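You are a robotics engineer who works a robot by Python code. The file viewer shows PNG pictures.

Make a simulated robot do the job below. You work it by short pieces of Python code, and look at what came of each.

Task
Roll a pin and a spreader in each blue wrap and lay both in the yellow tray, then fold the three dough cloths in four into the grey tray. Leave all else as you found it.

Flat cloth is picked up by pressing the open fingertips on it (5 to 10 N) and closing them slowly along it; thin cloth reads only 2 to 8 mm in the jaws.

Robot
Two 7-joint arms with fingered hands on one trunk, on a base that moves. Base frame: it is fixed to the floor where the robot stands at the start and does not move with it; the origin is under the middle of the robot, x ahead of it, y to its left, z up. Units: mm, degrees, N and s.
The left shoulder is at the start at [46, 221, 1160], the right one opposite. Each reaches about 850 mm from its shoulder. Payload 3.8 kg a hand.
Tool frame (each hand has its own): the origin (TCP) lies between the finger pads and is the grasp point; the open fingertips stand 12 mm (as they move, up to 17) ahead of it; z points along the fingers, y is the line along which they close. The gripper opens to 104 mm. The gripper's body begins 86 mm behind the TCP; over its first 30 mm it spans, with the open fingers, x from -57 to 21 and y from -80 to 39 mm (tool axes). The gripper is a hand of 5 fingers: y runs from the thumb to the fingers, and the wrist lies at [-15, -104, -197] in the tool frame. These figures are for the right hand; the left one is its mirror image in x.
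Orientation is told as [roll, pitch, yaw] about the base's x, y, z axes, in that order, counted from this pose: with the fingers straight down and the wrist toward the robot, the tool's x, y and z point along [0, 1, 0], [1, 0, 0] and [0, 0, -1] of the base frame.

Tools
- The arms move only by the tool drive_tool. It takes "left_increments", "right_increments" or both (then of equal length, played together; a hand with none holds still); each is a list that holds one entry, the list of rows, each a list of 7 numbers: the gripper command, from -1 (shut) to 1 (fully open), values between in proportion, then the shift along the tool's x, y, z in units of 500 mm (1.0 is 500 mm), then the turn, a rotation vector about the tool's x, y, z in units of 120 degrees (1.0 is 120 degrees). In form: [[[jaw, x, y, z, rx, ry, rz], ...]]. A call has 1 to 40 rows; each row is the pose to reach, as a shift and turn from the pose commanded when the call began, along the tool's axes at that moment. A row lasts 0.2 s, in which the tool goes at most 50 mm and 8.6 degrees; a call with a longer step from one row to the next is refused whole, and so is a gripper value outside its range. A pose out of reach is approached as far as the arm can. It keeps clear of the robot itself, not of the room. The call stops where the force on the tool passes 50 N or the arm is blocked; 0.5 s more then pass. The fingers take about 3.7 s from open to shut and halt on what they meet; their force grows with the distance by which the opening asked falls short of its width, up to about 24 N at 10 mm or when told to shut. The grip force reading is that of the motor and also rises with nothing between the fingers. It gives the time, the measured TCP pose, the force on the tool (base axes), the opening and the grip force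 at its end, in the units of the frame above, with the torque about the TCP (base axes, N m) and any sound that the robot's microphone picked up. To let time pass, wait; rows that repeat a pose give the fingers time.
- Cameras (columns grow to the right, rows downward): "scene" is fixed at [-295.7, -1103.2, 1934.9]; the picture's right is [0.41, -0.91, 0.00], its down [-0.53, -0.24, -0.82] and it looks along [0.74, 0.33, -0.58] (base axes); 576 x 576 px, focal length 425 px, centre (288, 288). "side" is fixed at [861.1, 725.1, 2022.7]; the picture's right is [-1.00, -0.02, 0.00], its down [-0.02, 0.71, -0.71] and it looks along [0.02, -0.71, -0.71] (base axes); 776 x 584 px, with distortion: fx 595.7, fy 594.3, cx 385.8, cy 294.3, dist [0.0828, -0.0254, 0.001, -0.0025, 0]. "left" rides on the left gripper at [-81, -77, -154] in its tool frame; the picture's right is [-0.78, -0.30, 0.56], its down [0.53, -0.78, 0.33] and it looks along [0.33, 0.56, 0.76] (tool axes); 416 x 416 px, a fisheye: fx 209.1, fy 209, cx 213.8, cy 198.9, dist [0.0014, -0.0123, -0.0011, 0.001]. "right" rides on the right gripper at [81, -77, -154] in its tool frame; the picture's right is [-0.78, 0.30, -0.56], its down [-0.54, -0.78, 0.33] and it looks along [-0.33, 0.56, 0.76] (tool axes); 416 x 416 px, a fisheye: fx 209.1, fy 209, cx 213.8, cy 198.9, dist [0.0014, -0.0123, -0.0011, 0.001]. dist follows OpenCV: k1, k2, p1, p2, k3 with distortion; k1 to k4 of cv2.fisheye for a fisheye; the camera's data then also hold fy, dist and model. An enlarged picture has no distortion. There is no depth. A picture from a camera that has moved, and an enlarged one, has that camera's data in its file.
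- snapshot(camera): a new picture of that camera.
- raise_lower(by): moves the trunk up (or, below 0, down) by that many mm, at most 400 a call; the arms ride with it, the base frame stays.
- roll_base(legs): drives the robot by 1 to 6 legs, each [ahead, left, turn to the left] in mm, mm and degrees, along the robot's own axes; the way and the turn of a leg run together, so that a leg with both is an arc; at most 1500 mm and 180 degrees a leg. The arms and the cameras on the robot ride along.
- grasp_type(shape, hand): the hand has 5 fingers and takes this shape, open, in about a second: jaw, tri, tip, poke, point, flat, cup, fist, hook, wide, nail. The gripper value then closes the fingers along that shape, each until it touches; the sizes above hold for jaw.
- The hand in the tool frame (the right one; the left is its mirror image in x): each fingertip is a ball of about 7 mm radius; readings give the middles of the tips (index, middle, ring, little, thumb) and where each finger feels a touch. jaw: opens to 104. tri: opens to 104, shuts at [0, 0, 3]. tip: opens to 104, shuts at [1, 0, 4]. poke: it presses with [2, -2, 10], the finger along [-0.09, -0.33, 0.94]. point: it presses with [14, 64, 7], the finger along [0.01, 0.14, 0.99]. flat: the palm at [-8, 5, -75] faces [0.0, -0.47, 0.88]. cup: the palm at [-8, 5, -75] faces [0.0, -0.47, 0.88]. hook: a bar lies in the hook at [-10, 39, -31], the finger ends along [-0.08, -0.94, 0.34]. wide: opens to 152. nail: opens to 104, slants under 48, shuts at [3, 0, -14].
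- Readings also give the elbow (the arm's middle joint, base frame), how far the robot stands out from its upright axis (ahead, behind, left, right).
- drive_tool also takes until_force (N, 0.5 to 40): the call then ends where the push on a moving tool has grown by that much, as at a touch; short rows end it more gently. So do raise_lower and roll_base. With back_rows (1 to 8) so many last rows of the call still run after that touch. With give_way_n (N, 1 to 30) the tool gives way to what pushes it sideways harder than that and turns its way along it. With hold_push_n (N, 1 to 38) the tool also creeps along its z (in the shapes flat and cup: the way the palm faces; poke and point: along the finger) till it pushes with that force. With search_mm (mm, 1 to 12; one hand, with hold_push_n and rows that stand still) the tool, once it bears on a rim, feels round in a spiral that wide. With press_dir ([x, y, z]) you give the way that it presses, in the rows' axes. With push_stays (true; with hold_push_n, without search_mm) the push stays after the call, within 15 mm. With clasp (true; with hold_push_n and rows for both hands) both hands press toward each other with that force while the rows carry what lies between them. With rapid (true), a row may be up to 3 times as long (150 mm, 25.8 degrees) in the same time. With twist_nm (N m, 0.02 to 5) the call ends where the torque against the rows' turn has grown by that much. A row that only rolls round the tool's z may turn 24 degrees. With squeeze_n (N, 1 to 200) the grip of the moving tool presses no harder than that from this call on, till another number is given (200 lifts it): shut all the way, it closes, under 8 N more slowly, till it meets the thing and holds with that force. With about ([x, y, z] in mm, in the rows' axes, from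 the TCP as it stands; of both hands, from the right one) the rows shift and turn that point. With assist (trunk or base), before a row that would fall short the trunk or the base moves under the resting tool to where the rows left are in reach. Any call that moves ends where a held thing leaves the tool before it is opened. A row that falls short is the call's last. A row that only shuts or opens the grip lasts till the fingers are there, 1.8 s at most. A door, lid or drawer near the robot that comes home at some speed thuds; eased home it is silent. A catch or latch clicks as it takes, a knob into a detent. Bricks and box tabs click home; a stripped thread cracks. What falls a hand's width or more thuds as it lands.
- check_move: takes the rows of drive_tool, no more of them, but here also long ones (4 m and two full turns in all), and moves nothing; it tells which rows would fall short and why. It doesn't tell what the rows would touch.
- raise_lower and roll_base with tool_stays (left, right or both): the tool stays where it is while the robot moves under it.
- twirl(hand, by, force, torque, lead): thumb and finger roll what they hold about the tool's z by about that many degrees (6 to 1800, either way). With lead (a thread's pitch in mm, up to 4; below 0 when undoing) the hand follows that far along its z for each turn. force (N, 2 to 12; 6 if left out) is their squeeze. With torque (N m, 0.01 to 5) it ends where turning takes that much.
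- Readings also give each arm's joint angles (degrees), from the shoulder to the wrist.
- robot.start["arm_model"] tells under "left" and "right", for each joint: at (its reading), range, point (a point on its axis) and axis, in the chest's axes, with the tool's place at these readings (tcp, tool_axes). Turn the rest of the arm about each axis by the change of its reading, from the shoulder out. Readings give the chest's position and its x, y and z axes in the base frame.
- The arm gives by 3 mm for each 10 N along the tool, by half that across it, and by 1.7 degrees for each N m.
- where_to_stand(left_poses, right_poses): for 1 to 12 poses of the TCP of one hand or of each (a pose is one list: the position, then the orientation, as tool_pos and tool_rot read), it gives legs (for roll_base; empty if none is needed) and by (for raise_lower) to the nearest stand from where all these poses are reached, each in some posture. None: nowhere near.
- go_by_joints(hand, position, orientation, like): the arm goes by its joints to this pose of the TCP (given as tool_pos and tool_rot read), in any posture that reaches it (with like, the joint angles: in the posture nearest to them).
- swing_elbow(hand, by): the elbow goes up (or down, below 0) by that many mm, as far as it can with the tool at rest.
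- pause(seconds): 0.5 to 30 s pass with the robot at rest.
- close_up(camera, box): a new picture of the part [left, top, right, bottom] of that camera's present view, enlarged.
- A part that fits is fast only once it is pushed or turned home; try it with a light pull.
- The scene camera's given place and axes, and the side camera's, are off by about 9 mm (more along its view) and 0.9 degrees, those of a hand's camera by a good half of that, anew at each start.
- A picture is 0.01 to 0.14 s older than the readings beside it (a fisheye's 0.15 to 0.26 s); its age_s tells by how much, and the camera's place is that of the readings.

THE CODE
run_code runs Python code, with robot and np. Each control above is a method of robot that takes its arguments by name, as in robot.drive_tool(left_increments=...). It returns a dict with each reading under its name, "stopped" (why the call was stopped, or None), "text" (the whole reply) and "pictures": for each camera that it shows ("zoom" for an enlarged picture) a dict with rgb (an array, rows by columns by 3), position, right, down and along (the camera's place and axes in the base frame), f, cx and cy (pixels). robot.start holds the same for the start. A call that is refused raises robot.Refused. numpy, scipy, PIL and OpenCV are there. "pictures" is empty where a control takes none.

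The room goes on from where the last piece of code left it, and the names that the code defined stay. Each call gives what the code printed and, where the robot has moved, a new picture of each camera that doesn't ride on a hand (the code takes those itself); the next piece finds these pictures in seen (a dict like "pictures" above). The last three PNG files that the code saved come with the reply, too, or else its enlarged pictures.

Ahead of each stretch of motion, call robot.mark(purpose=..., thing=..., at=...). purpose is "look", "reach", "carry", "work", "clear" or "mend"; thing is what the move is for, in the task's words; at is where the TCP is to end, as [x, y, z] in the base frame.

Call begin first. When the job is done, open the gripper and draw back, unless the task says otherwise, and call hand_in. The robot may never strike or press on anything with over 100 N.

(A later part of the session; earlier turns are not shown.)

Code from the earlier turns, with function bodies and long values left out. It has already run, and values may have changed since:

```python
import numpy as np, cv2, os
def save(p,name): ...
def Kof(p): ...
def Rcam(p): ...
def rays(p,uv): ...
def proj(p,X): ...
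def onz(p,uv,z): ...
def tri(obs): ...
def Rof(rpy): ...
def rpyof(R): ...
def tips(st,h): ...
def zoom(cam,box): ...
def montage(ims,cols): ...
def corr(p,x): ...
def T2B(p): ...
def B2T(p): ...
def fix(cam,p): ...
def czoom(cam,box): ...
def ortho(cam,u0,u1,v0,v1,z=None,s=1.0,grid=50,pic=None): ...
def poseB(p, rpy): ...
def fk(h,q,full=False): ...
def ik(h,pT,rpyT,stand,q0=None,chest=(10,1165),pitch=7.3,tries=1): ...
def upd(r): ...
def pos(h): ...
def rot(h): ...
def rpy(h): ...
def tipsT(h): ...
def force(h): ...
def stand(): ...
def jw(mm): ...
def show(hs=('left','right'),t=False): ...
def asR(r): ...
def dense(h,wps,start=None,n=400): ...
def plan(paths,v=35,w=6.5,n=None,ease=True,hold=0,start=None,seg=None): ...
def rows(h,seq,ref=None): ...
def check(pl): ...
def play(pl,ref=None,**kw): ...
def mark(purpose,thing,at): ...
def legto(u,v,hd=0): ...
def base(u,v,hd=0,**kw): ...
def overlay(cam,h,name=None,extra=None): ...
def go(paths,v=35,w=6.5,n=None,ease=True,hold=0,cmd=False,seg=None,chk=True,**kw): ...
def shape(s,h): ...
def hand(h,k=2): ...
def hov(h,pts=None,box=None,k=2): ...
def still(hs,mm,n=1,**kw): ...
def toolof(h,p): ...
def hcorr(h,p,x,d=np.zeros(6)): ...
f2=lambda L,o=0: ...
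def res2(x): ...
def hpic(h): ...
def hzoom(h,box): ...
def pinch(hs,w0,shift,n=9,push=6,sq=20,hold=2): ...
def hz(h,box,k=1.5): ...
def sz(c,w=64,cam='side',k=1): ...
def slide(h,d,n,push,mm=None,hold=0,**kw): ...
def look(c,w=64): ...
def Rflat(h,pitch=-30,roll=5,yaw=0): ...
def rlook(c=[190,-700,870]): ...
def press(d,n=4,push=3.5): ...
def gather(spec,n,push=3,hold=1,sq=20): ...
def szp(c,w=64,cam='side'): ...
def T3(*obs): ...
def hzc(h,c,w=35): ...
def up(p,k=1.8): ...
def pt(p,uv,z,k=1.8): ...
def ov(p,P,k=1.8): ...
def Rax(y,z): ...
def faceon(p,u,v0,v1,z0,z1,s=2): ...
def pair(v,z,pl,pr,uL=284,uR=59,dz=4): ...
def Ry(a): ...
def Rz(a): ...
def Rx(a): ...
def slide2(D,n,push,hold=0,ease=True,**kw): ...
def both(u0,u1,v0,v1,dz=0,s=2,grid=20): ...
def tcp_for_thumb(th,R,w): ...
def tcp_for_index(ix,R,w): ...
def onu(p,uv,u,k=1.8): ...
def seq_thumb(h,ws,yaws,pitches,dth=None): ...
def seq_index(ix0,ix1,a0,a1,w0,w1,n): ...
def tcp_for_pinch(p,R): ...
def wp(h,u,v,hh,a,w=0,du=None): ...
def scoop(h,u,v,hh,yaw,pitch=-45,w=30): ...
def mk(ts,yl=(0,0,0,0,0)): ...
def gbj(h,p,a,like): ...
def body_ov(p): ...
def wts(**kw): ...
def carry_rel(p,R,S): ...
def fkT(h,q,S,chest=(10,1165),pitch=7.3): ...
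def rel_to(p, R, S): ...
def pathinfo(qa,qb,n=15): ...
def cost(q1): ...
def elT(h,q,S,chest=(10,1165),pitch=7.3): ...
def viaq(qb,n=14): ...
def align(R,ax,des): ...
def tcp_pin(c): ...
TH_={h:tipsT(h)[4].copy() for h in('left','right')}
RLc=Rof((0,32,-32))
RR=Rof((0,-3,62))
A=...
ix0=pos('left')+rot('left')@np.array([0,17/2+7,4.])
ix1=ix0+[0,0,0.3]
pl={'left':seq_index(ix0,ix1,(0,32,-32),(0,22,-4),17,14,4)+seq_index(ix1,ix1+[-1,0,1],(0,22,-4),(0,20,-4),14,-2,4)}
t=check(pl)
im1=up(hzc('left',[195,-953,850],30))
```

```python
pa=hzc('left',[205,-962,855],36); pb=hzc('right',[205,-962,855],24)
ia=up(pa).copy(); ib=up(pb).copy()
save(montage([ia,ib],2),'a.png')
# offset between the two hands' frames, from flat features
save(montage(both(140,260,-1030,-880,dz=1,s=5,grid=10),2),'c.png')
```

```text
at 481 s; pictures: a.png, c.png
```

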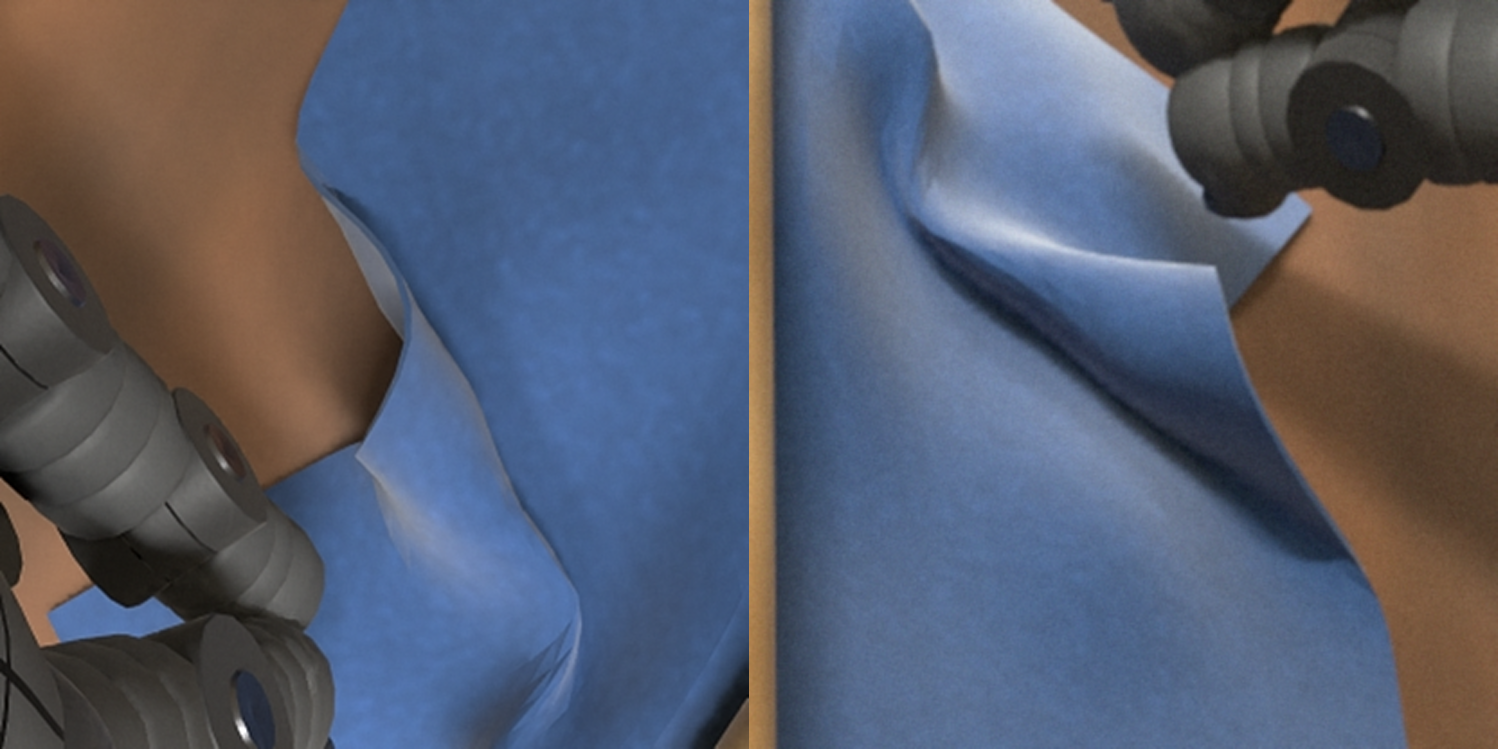

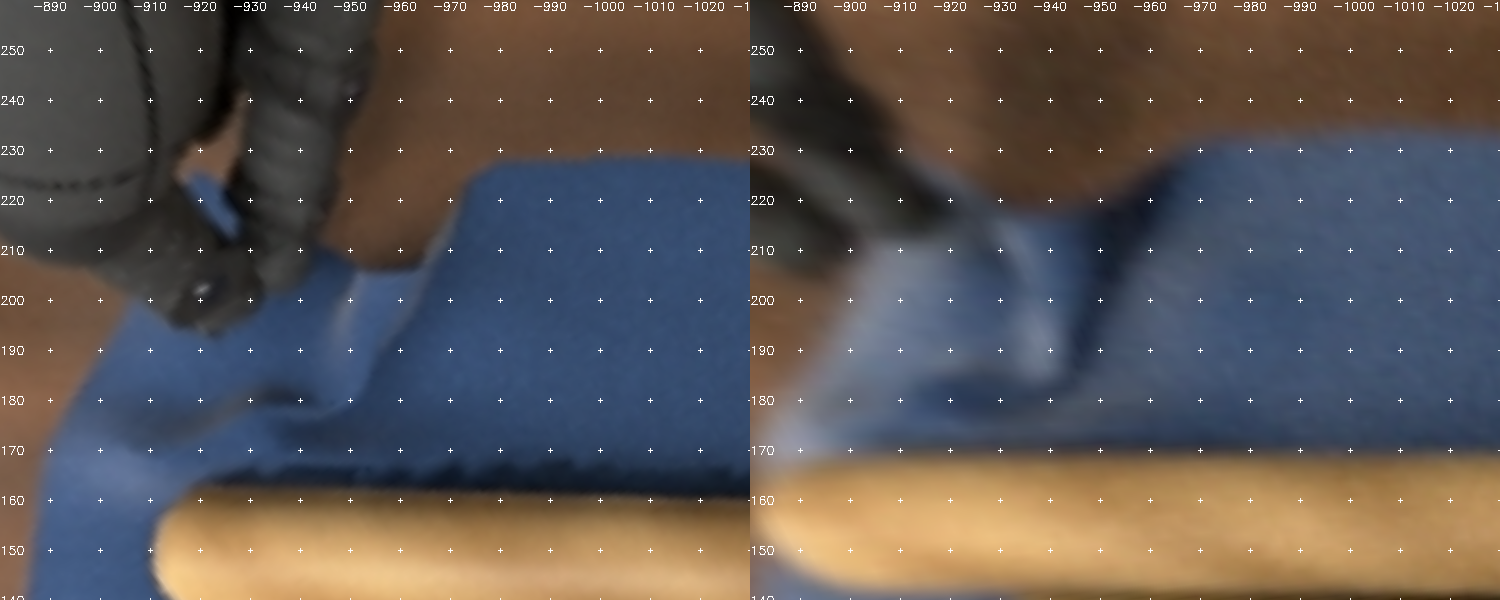

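```python
cl=B2T(onz(pa,(np.array([48,610.])+.5)/1.8-.5,841.5)).ravel(); cr=B2T(onz(pb,(np.array([562,213.])+.5)/1.8-.5,850)).ravel(); print(cl.round(1),cr.round(1))
off=cr-cl
def ray(p,uv,k=1.8):
    d=rays(p,(np.array(uv,float)+.5)/k-.5)[0]; o=B2T(p['position']).ravel(); return o,B2T(p['position']+d).ravel()-o
def curve3(pa,A,pb,B,off):
    B=np.array(B,float); Bd=np.concatenate([np.linspace(B[i],B[i+1],15) for i in range(len(B)-1)])
    RB=[ray(pb,b) for b in Bd]
    for a in A:
        o,d=ray(pa,a); best=None
        for (o2,d2) in RB:
            o2=o2-off; s,*_=np.linalg.lstsq(np.c_[d,-d2],o2-o,rcond=None); e=np.linalg.norm(o+d*s[0]-o2-d2*s[1])
            if best is None or e<best[0]: best=(e,o+d*s[0])
        print(a,best[1].round(0),round(best[0],1))
curve3(pa,[(357,457),(385,400),(405,340),(402,285),(365,228),(322,190),(297,140)],pb,[(467,266),(480,320),(505,395),(545,470),(600,548),(630,600),(650,700)],off)
o,d=ray(pa,(357,457)); o2,d2=ray(pb,(467,266)); s,*_=np.linalg.lstsq(np.c_[d,-d2],o2-off-o,rcond=None); print('peak',(o+d*s[0]).round(0),(o2-off+d2*s[1]).round(0))
```

```text
[ 226.3 -918.   841.5] [ 228.8 -916.7  850. ]
(357, 457) [ 202. -955.  858.] 1.9
(385, 400) [ 201. -962.  863.] 0.1
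(405, 340) [ 202. -968.  862.] 0.0
(402, 285) [ 205. -971.  860.] 0.1
(365, 228) [ 212. -973.  854.] 0.2
(322, 190) [ 219. -974.  850.] 0.1
(297, 140) [ 224. -976.  847.] 0.0
peak [ 202. -955.  858.] [ 203. -956.  859.]
at 481 s; pictures: none, as the robot has not moved
```

```python
Ra=Rof((0,33,-10))
mark('mend','blue wrap B (far edge, left)',tcp_for_index((198,-960.5,850.5),Ra,16))
W=[(tcp_for_index((224,-956,861),Rof((0,30,-16)),10),Rof((0,30,-16)),10),(tcp_for_index((222,-962.5,851.5),Ra,16),Ra,16),(tcp_for_index((209,-962.5,850.5),Ra,16),Ra,16),(tcp_for_index((199,-961,850.5),Ra,16),Ra,16)]
go({'left':W},v=7,w=5); show(['left']); print(tipsT('left')[[0,4]].round(0))
save(montage([up(hzc('left',[200,-960,852],30)),up(hzc('right',[200,-960,858],24))],2),'a.png')
```

```text
t 484.0 stopped None stand [ -360.9 -1031.4     0.9]
  left [ 188.8 -959.2  861.1] [  0.2  32.8 -10.1] F [ 0.2 -0.7  1. ] w 16.3 gf 0.1 elb [ -53. -754. 1050.] q [71, 15, -60, 66, 56, -95, 30]
   left joints allow a turn about the tool's z of: [60.0, -70.0] | stops so far: 2, the hardest at 69 N
[[ 198. -961.  849.]
 [ 173. -956.  867.]]
at 484 s; pictures: scene, side, a.png
```

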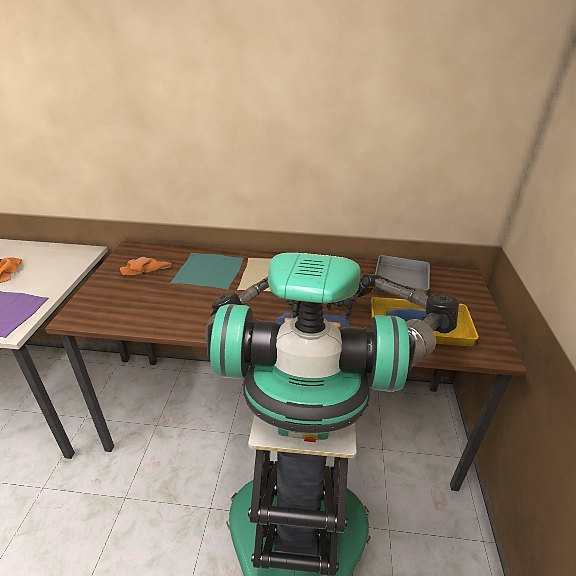

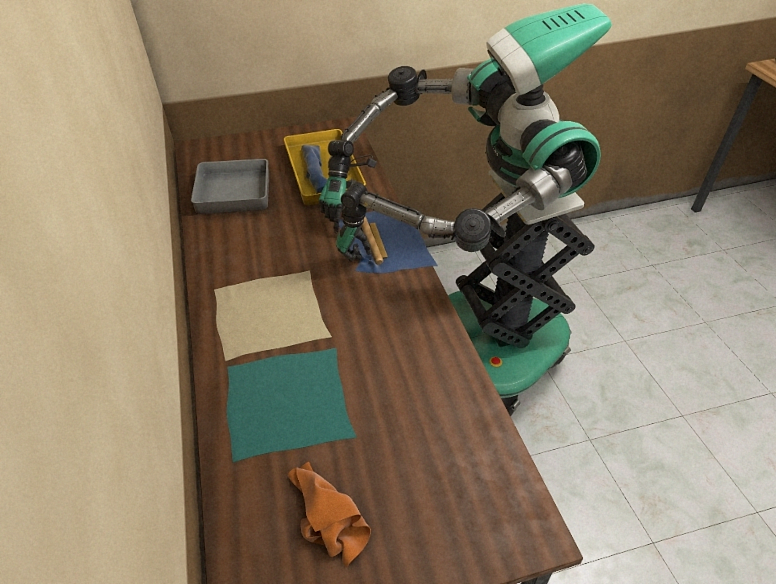

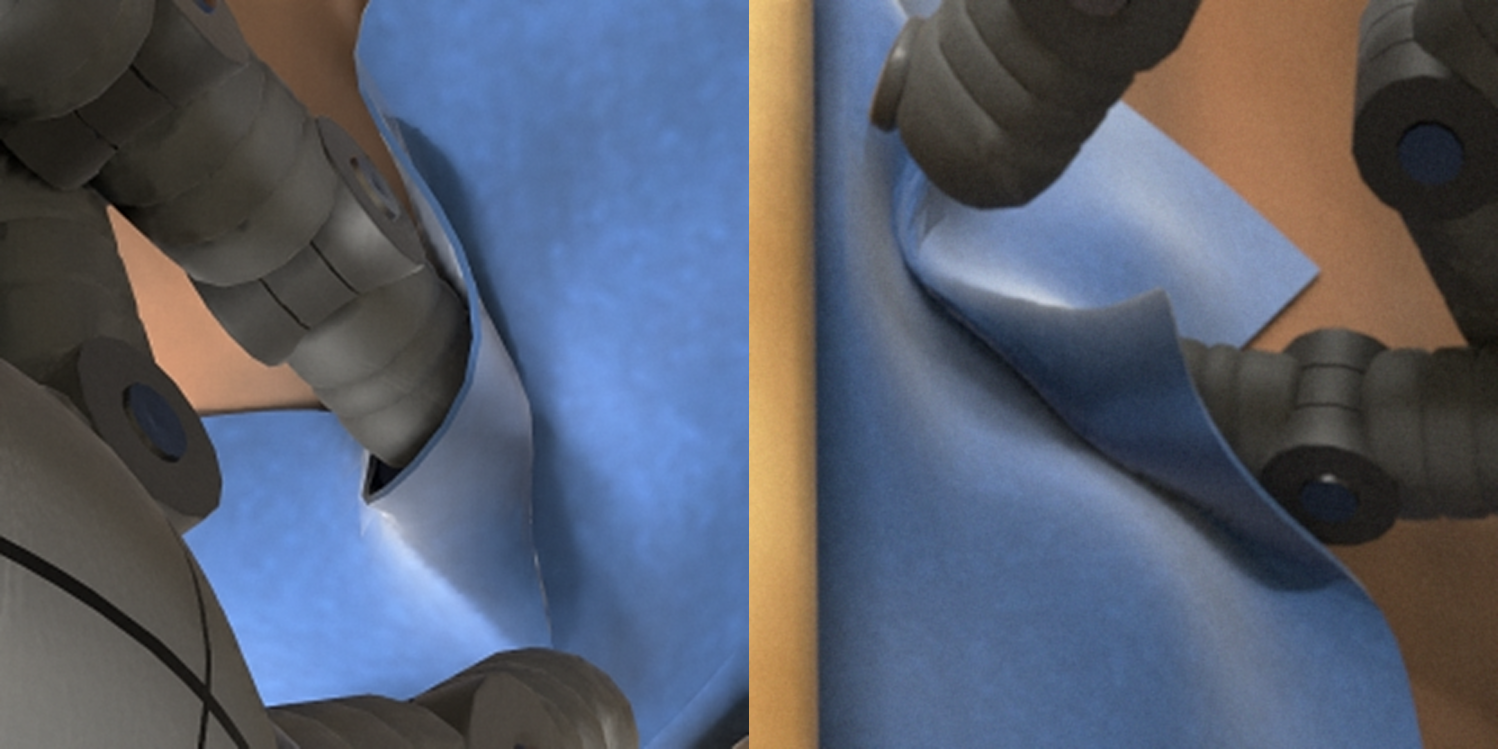

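```python
ix0=pos('left')+rot('left')@np.array([0,16/2+7,4.])
pl={'left':seq_index(ix0,ix0+[-3,0,1.5],(0,33,-10),(0,33,-10),16,-2,4)}
pl['left']+=[pl['left'][-1]]*2
play(pl,squeeze_n=5); show(['left'])
im1=up(hzc('left',[195,-960,852],30)); im2=up(hzc('right',[195,-960,858],24))
save(montage([im1,im2],2),'a.png')
```

```text
t 485.7 stopped None stand [ -360.9 -1031.3     0.9]
  left [ 193.3 -960.6  857.9] [-0.  33.1 -9.9] F [ 0.6 -0.4  0.9] w 0.0 gf 5.0 elb [ -52. -760. 1051.] q [72, 14, -60, 63, 55, -95, 30]
   left_mean force: [0.63, -0.16, 0.86] | right_mean force: [0.69, 0.03, 0.0] | left joints allow a turn about the tool's z of: [60.0, -60.0] | stops so far: 2, the hardest at 69 N
at 486 s; pictures: scene, side, a.png
```

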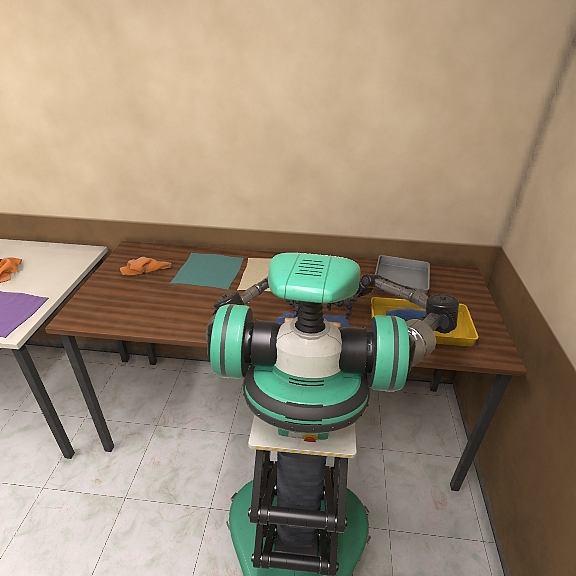

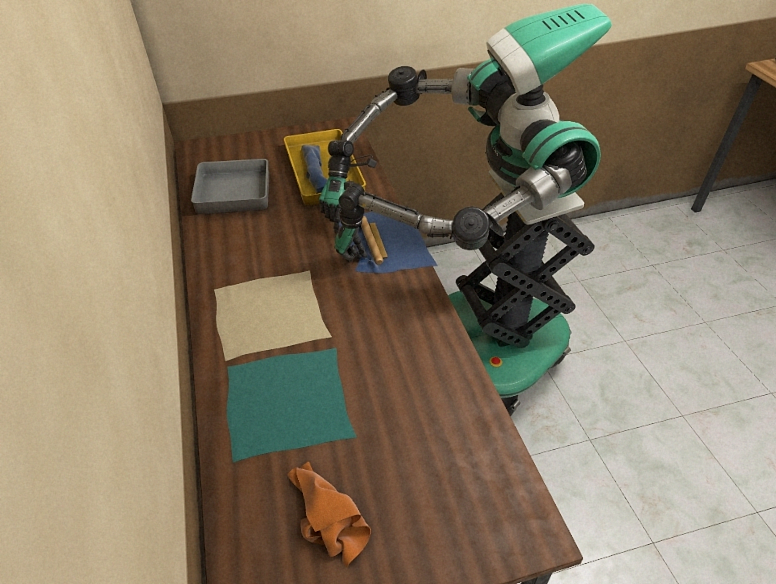

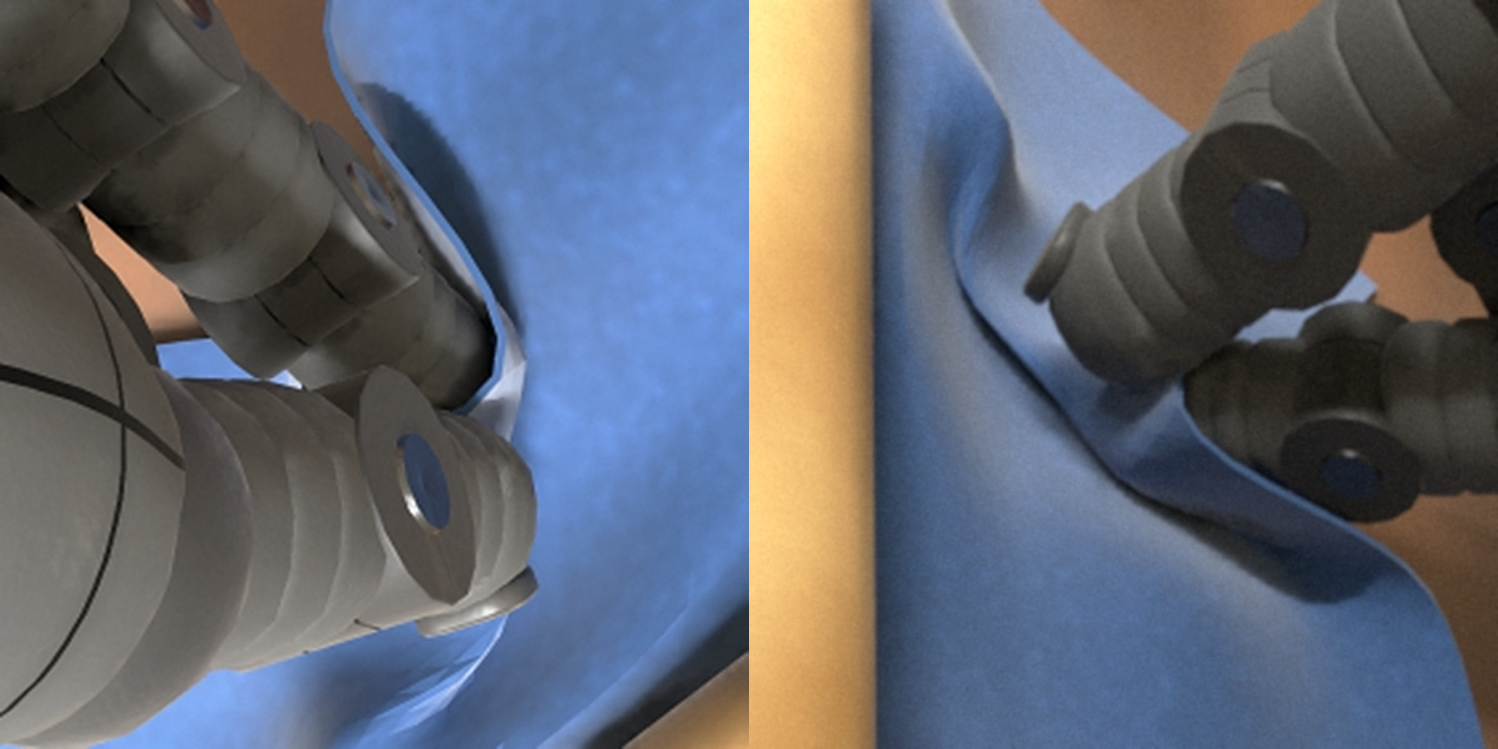

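```python
go({'left':[wp('left',199,-952,16,(0,30,-18)),wp('left',209,-940,21,(0,28,-30))]},n=6); show(['left'])
save(montage([up(hzc('left',[205,-940,860],40)),up(hzc('right',[205,-945,860],28))],2),'a.png')
```

```text
t 487.4 stopped None stand [ -360.9 -1031.4     0.9]
  left [ 211.8 -940.5  866.6] [  0.   28.2 -29.8] F [ 0.  -0.5  0.4] w 0.0 gf 4.9 elb [ -52. -747. 1057.] q [73, 16, -60, 64, 58, -90, 8]
   left joints allow a turn about the tool's z of: [40.0, -90.0] | stops so far: 2, the hardest at 69 N
at 488 s; pictures: scene, side, a.png
```

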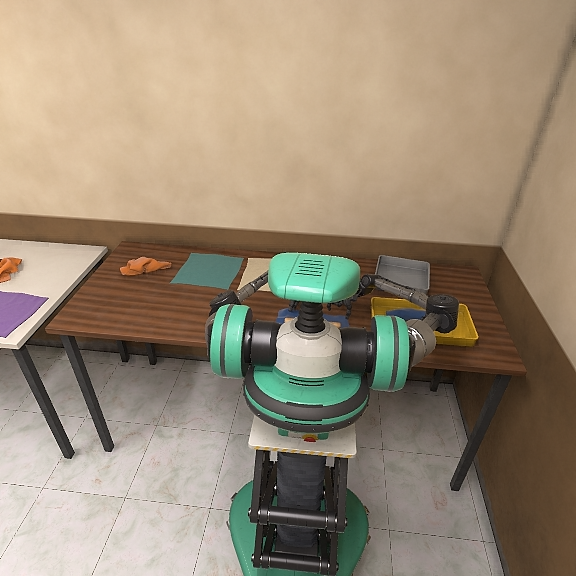

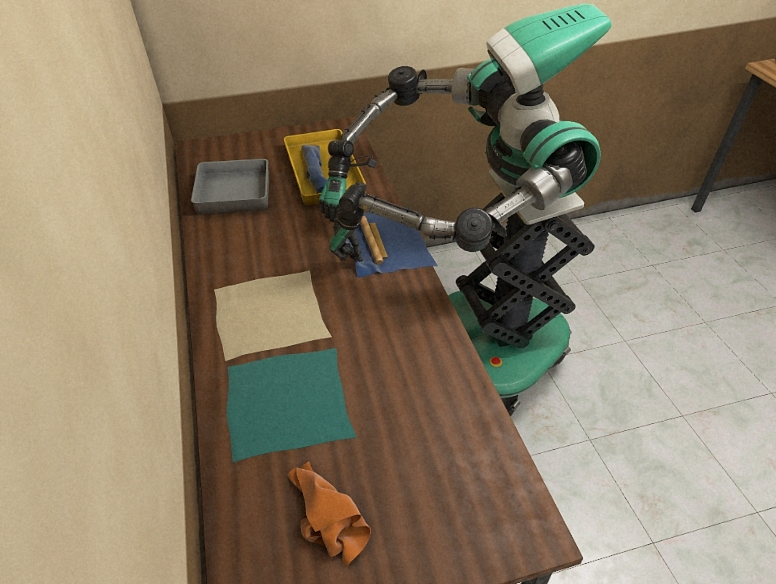

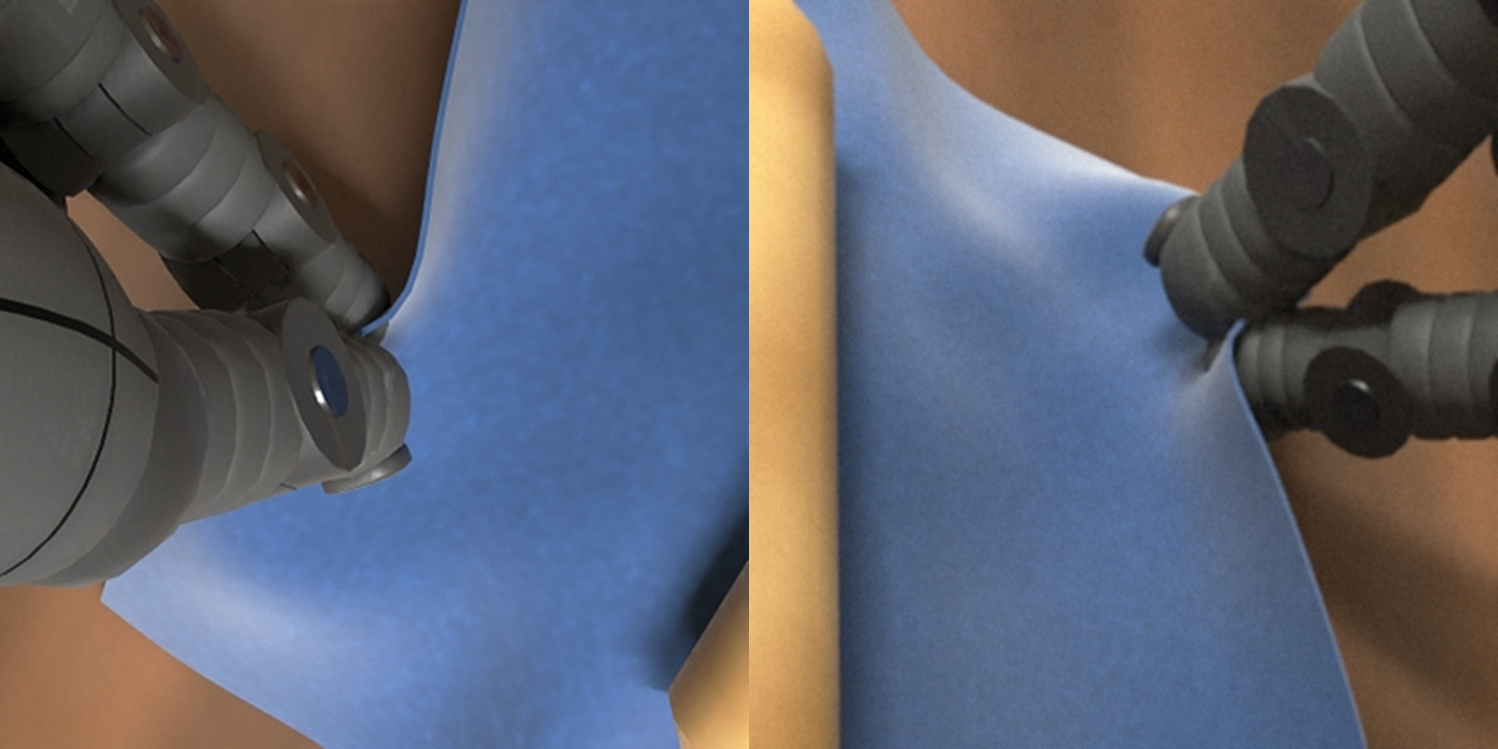

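```python
RR=Rof((0,-3,62))
mark('reach','blue wrap B (far edge, right)',tcp_for_thumb((208,-1135,857.5),RR,70))
go({'right':[(tcp_for_thumb((209,-1157,858),RR,71),RR,68)]},n=2,ease=False)
press(['right'],3,3); show(['right'])
slide2({'right':(0,22,0)},4,3); show(['right']); print(tipsT('right')[[0,4]].round(0))
pR=hzc('right',[215,-1100,850],55); pR2=hzc('left',[225,-1105,850],30)
save(montage([up(pR),up(pR2)],2),'a.png')
```

```text
t 489.3 stopped None stand [ -360.9 -1031.3     0.9]
  right [  229.2 -1118.9   862.9] [ 0.1 -2.9 61.9] F [0.3 0.2 4. ] w 72.2 gf 0.1 elb [  -72. -1416.  1127.] q [90, 41, -97, 80, 106, -41, -32]
   left_mean force: [0.27, -0.38, 0.46] | right_mean force: [0.19, 0.14, 2.18] | right joints allow a turn about the tool's z of: [20.0, -60.0] | stops so far: 2, the hardest at 69 N
t 490.6 stopped None stand [ -361.  -1031.3     0.9]
  right [  228.6 -1097.5   862.3] [ 0.1 -2.9 61.9] F [0.6 0.  0.8] w 67.5 gf 0.0 elb [  -64. -1405.  1127.] q [90, 38, -97, 80, 104, -41, -28]
   right joints allow a turn about the tool's z of: [10.0, -60.0] | stops so far: 2, the hardest at 69 N
[[  248. -1061.   861.]
 [  210. -1134.   859.]]
at 491 s; pictures: scene, side, a.png
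```

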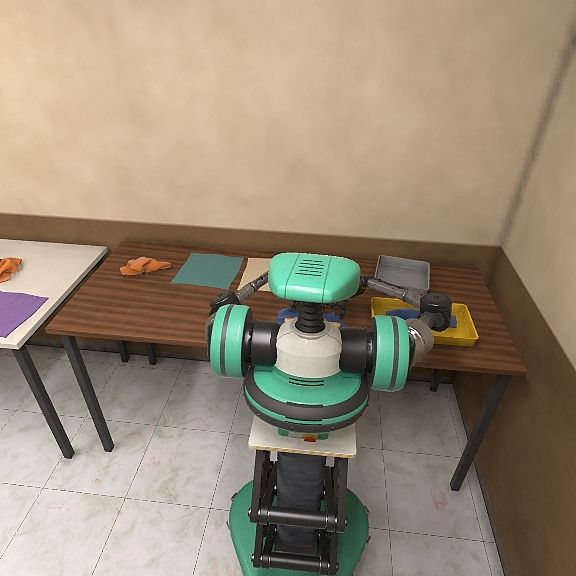

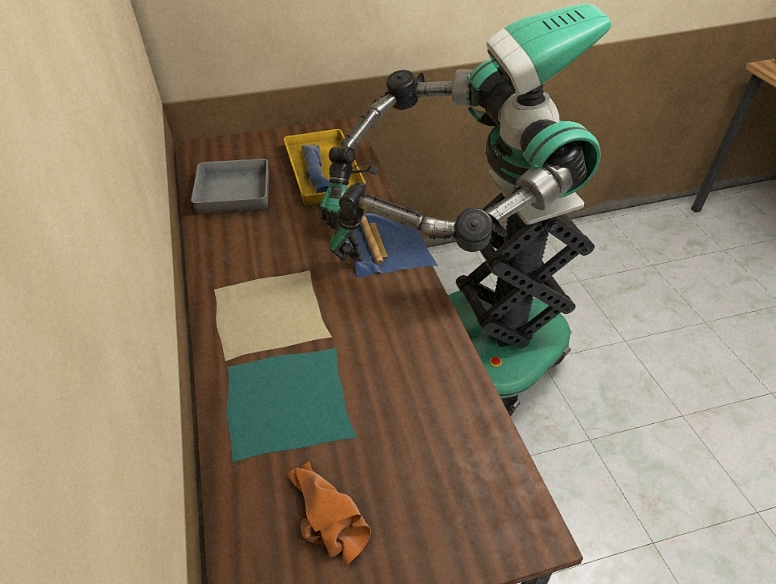

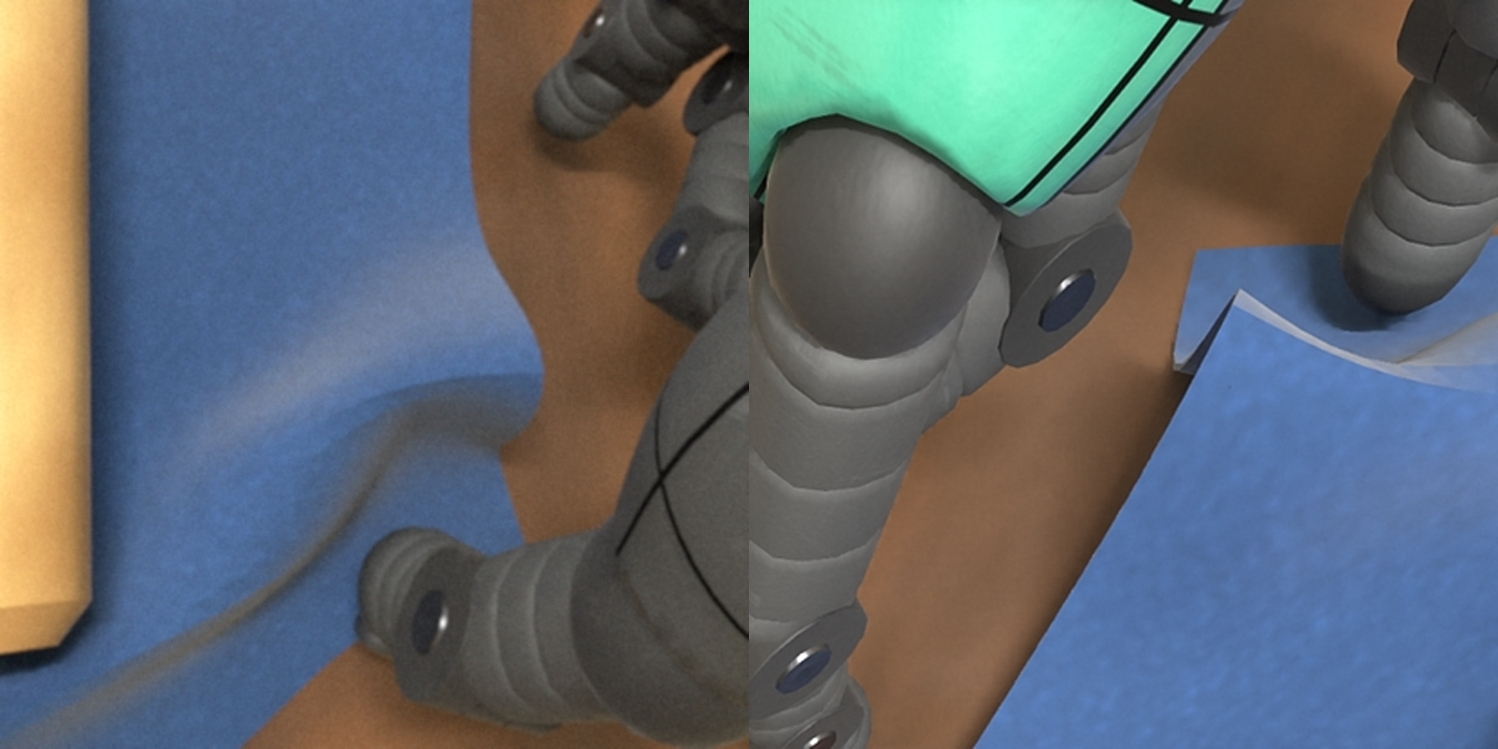

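```python
for uv in [(470,100),(478,220),(500,275),(530,325),(543,375),(538,412),(520,436),(500,450),(510,490),(523,535)]:
    print('R',uv,pt(pR,uv,851).ravel(),onu(pR,uv,231).ravel(),onu(pR,uv,228).ravel())
curve3(pR,[(478,220),(500,275),(530,325),(543,375),(538,412),(500,450)],pR2,[(230,749),(300,630),(380,490),(440,380),(490,290),(430,370),(447,250)],-np.array([3.5,1.5,8.5]))
```

```text
R (470, 100) [  233. -1060.   851.] [  231. -1061.   854.] [  228. -1063.   858.]
R (478, 220) [  231. -1081.   851.] [  231. -1081.   852.] [  228. -1083.   856.]
R (500, 275) [  234. -1090.   851.] [  231. -1091.   856.] [  228. -1092.   860.]
R (530, 325) [  239. -1098.   851.] [  231. -1100.   861.] [  228. -1101.   865.]
R (543, 375) [  240. -1106.   851.] [  231. -1108.   863.] [  228. -1109.   867.]
R (538, 412) [  238. -1111.   851.] [  231. -1113.   861.] [  228. -1113.   865.]
R (520, 436) [  234. -1115.   851.] [  231. -1115.   855.] [  228. -1116.   860.]
R (500, 450) [  230. -1117.   851.] [  231. -1117.   850.] [  228. -1117.   854.]
R (510, 490) [  231. -1122.   851.] [  231. -1122.   851.] [  228. -1123.   855.]
R (523, 535) [  232. -1129.   851.] [  231. -1129.   853.] [  228. -1129.   857.]
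(478, 220) [  218. -1087.   870.] 0.1
(500, 275) [  216. -1097.   877.] 0.0
(530, 325) [  214. -1105.   884.] 0.0
(543, 375) [  219. -1111.   878.] 0.2
(538, 412) [  221. -1115.   874.] 0.2
(500, 450) [  222. -1118.   862.] 0.2
at 491 s; pictures: none, as the robot has not moved
```

```python
TH_['right']=tipsT('right')[4].copy()
ws=[62,56,50,45,40,35,30,26,24]; f=np.minimum(1,np.arange(1,10)/7)
plR=seq_thumb('right',ws,62-12*f,-2.9+2*f)
play({'right':plR},hold_push_n=2,squeeze_n=5); show(['right']); print(tipsT('right')[[0,4]].round(0))
go({'left':[wp('left',208,-940,22,(0,10,-40))]},n=4)
pR=hzc('right',[222,-1108,850],40)
save(montage([up(pR),up(hzc('left',[225,-1105,850],30))],2),'a.png')
```

```text
t 493.1 stopped None stand [ -360.9 -1031.4     0.9]
  right [  222.1 -1119.1   861.4] [-0.2 -1.2 50.1] F [ 0.4 -0.3  0.4] w 23.5 gf 0.1 elb [  -74. -1422.  1143.] q [94, 42, -103, 88, 91, -37, -5]
   right joints allow a turn about the tool's z of: [170.0, -80.0] | stops so far: 2, the hardest at 69 N
[[  231. -1107.   858.]
 [  209. -1134.   858.]]
at 495 s; pictures: scene, side, a.png
```

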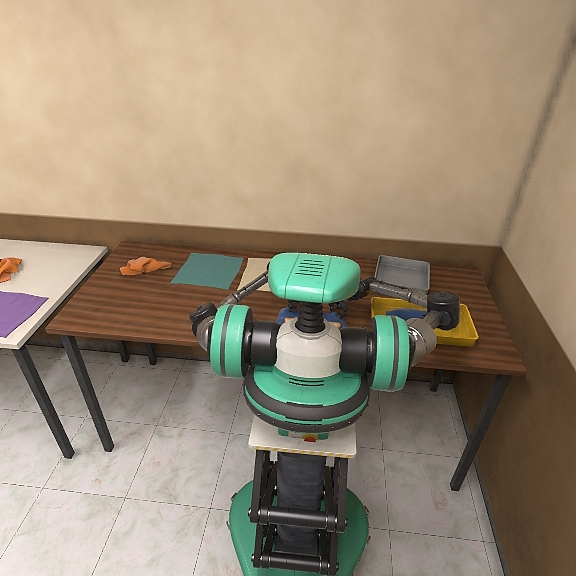

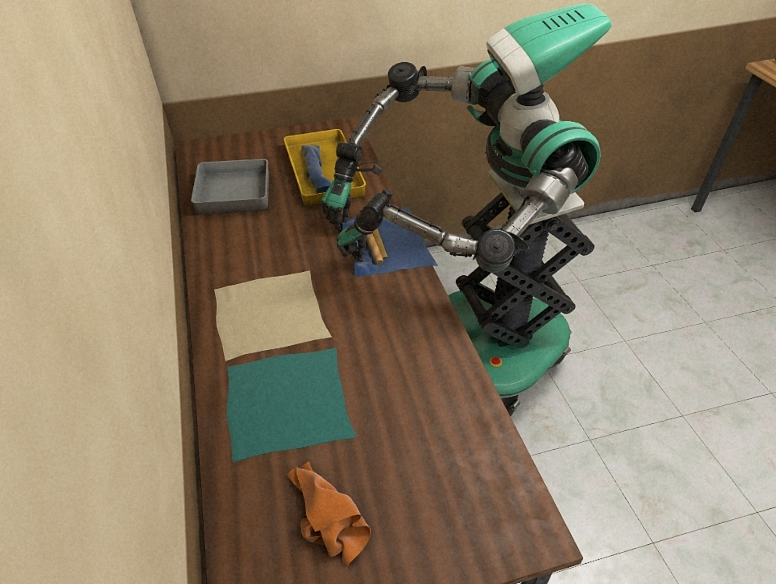

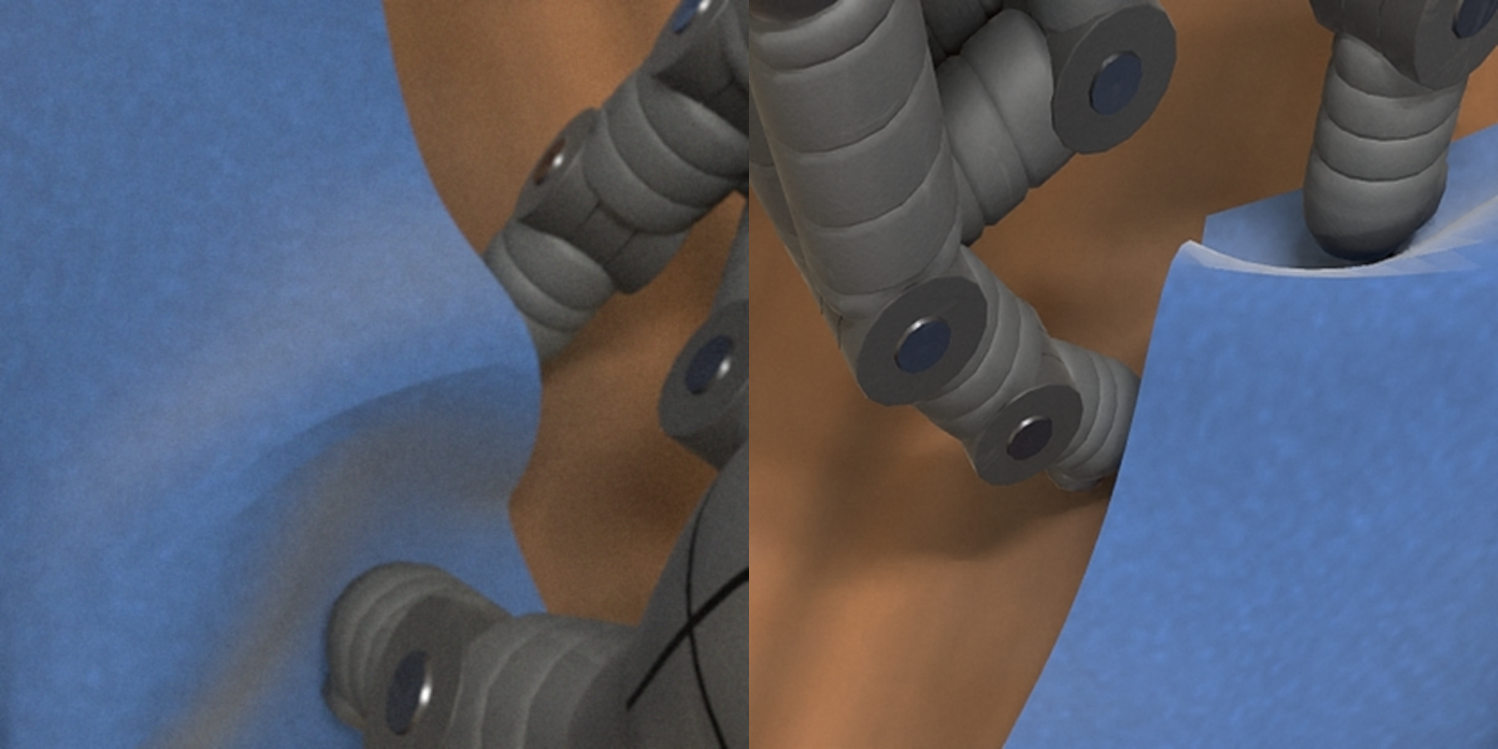

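```python
IR0=pos('right')+rot('right')@np.array([0,22/2+7,4.]); IR1=np.array([217,-1108,859.3]); print(IR0.round(1))
IRm=np.array([226,-1108,858.6])
pl={'right':seq_index(IR0,IRm,(0,-1,50),(0,7,48),23,22,1)+seq_index(IRm,IR1,(0,7,48),(0,30,32),22,17,4)}
t=check(pl); print(t[:60]); play(pl); show(['right']); print(tipsT('right')[[0,4]].round(0))
save(montage([up(hzc('right',[215,-1110,855],40)),up(hzc('left',[215,-1110,850],30))],2),'a.png')
```

```text
[  234.  -1105.2   858.3]
every row is in reach
right fingertips at the last pose, as 
t 496.2 stopped None stand [ -360.9 -1031.3     0.9]
  right [  206.6 -1114.    870.4] [ 0.4 30.1 32. ] F [ 0.7 -0.2  0.6] w 15.4 gf 0.0 elb [  -28. -1326.  1164.] q [99, 21, -106, 66, 97, -70, 13]
   right joints allow a turn about the tool's z of: [90.0, -50.0] | stops so far: 2, the hardest at 69 N
[[  216. -1108.   857.]
 [  194. -1122.   876.]]
at 496 s; pictures: scene, side, a.png
```

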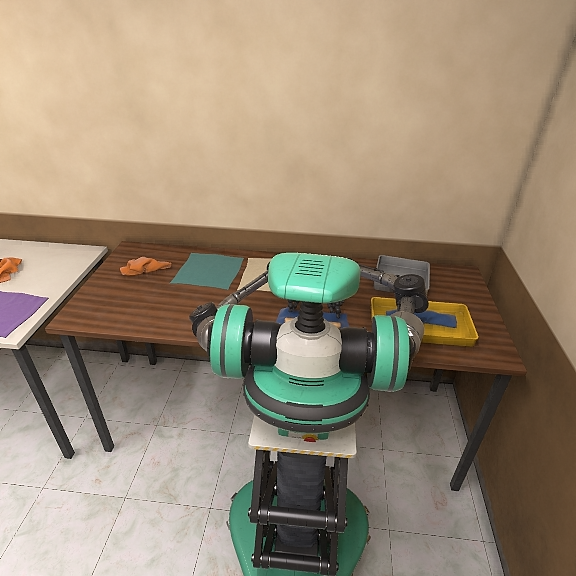

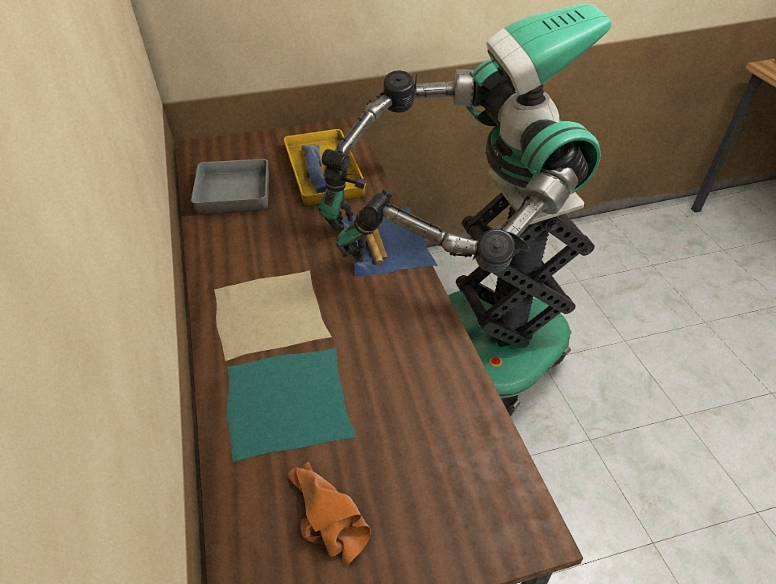

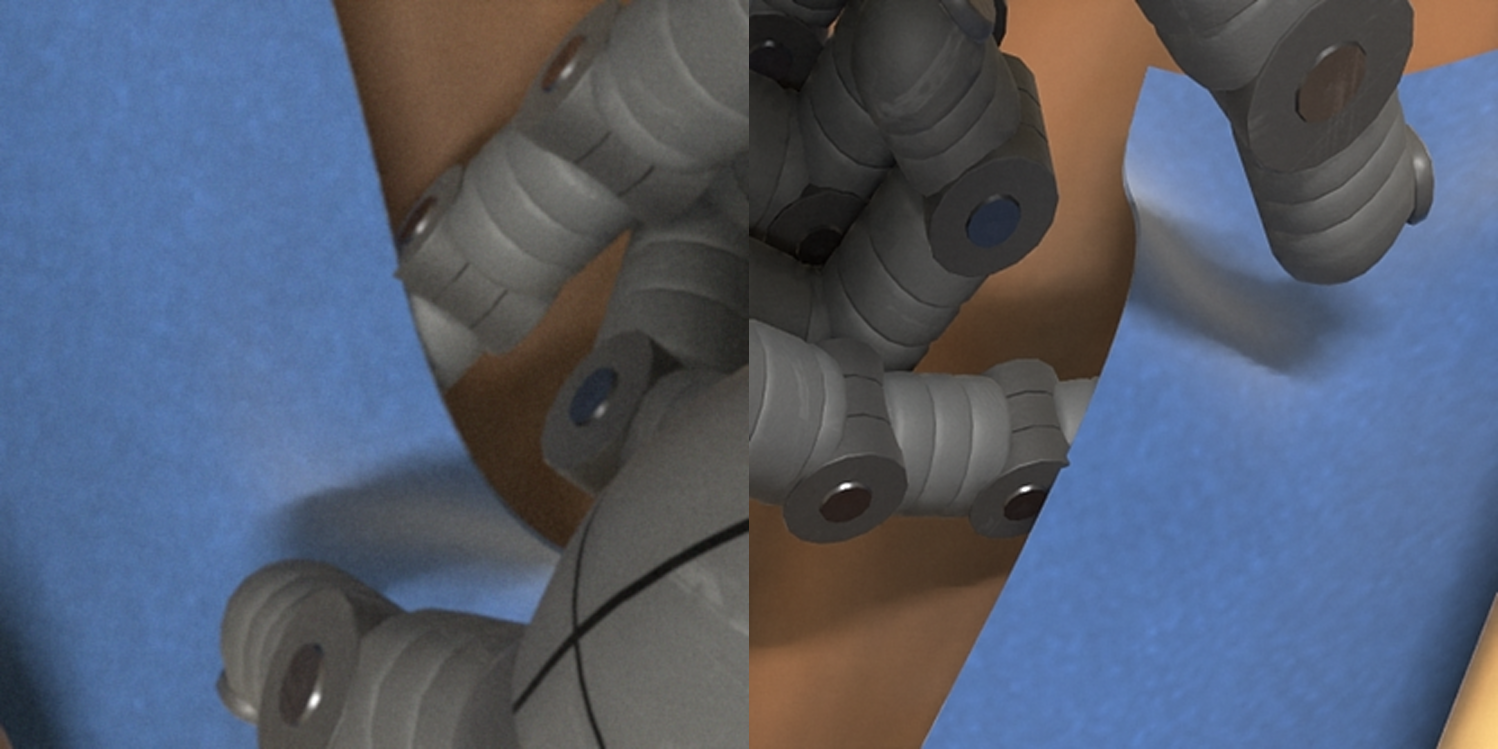

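```python
IR1=pos('right')+rot('right')@np.array([0,16/2+7,4.])
pl={'right':seq_index(IR1,IR1+[-1,-1,2],(0,30,32),(0,30,32),16,-2,4)}; pl['right']+=[pl['right'][-1]]*2
play(pl,squeeze_n=5); show(['right'])
mark('work','blue wrap B (first turn over pin and spreader)',(110,-1027,867))
PL_=[(196,42,2,-38),(166,59,-14,-33),(134,52,-30,-28),(114,36,-45,-25),(105,24,-50,-25)]
PR_=[(190,36,14,30),(163,50,-10,28),(137,44,-30,26),(121,31,-45,25),(113,24,-50,25)]
go({'left':[wp('left',u,-939,hh,(0,p,y)) for u,hh,p,y in PL_],'right':[wp('right',u,-1114,hh+1,(0,p,y)) for u,hh,p,y in PR_]},v=12,w=6); show(['left','right'])
save(montage([up(hzc('left',[120,-960,860],60)),up(hzc('right',[120,-1100,860],60))],2),'a.png')
save(sz((130,-1000,860),56),'b.png')
```

```text
t 497.9 stopped None stand [ -360.9 -1031.4     0.9]
  right [  212.4 -1111.2   868. ] [-0.1 30.3 31.8] F [ 0.7 -0.2  0.5] w 0.0 gf 5.1 elb [  -25. -1317.  1161.] q [99, 20, -106, 63, 97, -70, 12]
   left_mean force: [0.21, -0.54, 0.66] | right_mean force: [0.63, -0.04, 0.47] | right joints allow a turn about the tool's z of: [90.0, -40.0] | stops so far: 2, the hardest at 69 N
t 502.4 stopped None stand [ -360.9 -1031.4     0.9]
  left [ 104.  -938.2  869.7] [  0.2 -50.2 -25.3] F [-1.  -0.5 -1.6] w 0.0 gf 5.0 elb [-365. -653.  916.] q [-9, 34, -22, 125, -29, -12, 52]
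  right [  117.5 -1115.2   876.2] [  0.1 -50.3  25.2] F [-0.1  0.3  2.9] w 0.0 gf 5.0 elb [ -183. -1497.  1067.] q [62, 64, -101, 125, -56, -50, 118]
   left joints allow a turn about the tool's z of: [290.0, -40.0] | right joints allow a turn about the tool's z of: [150.0, -90.0] | stops so far: 2, the hardest at 69 N
at 503 s; pictures: scene, side, a.png, b.png
```

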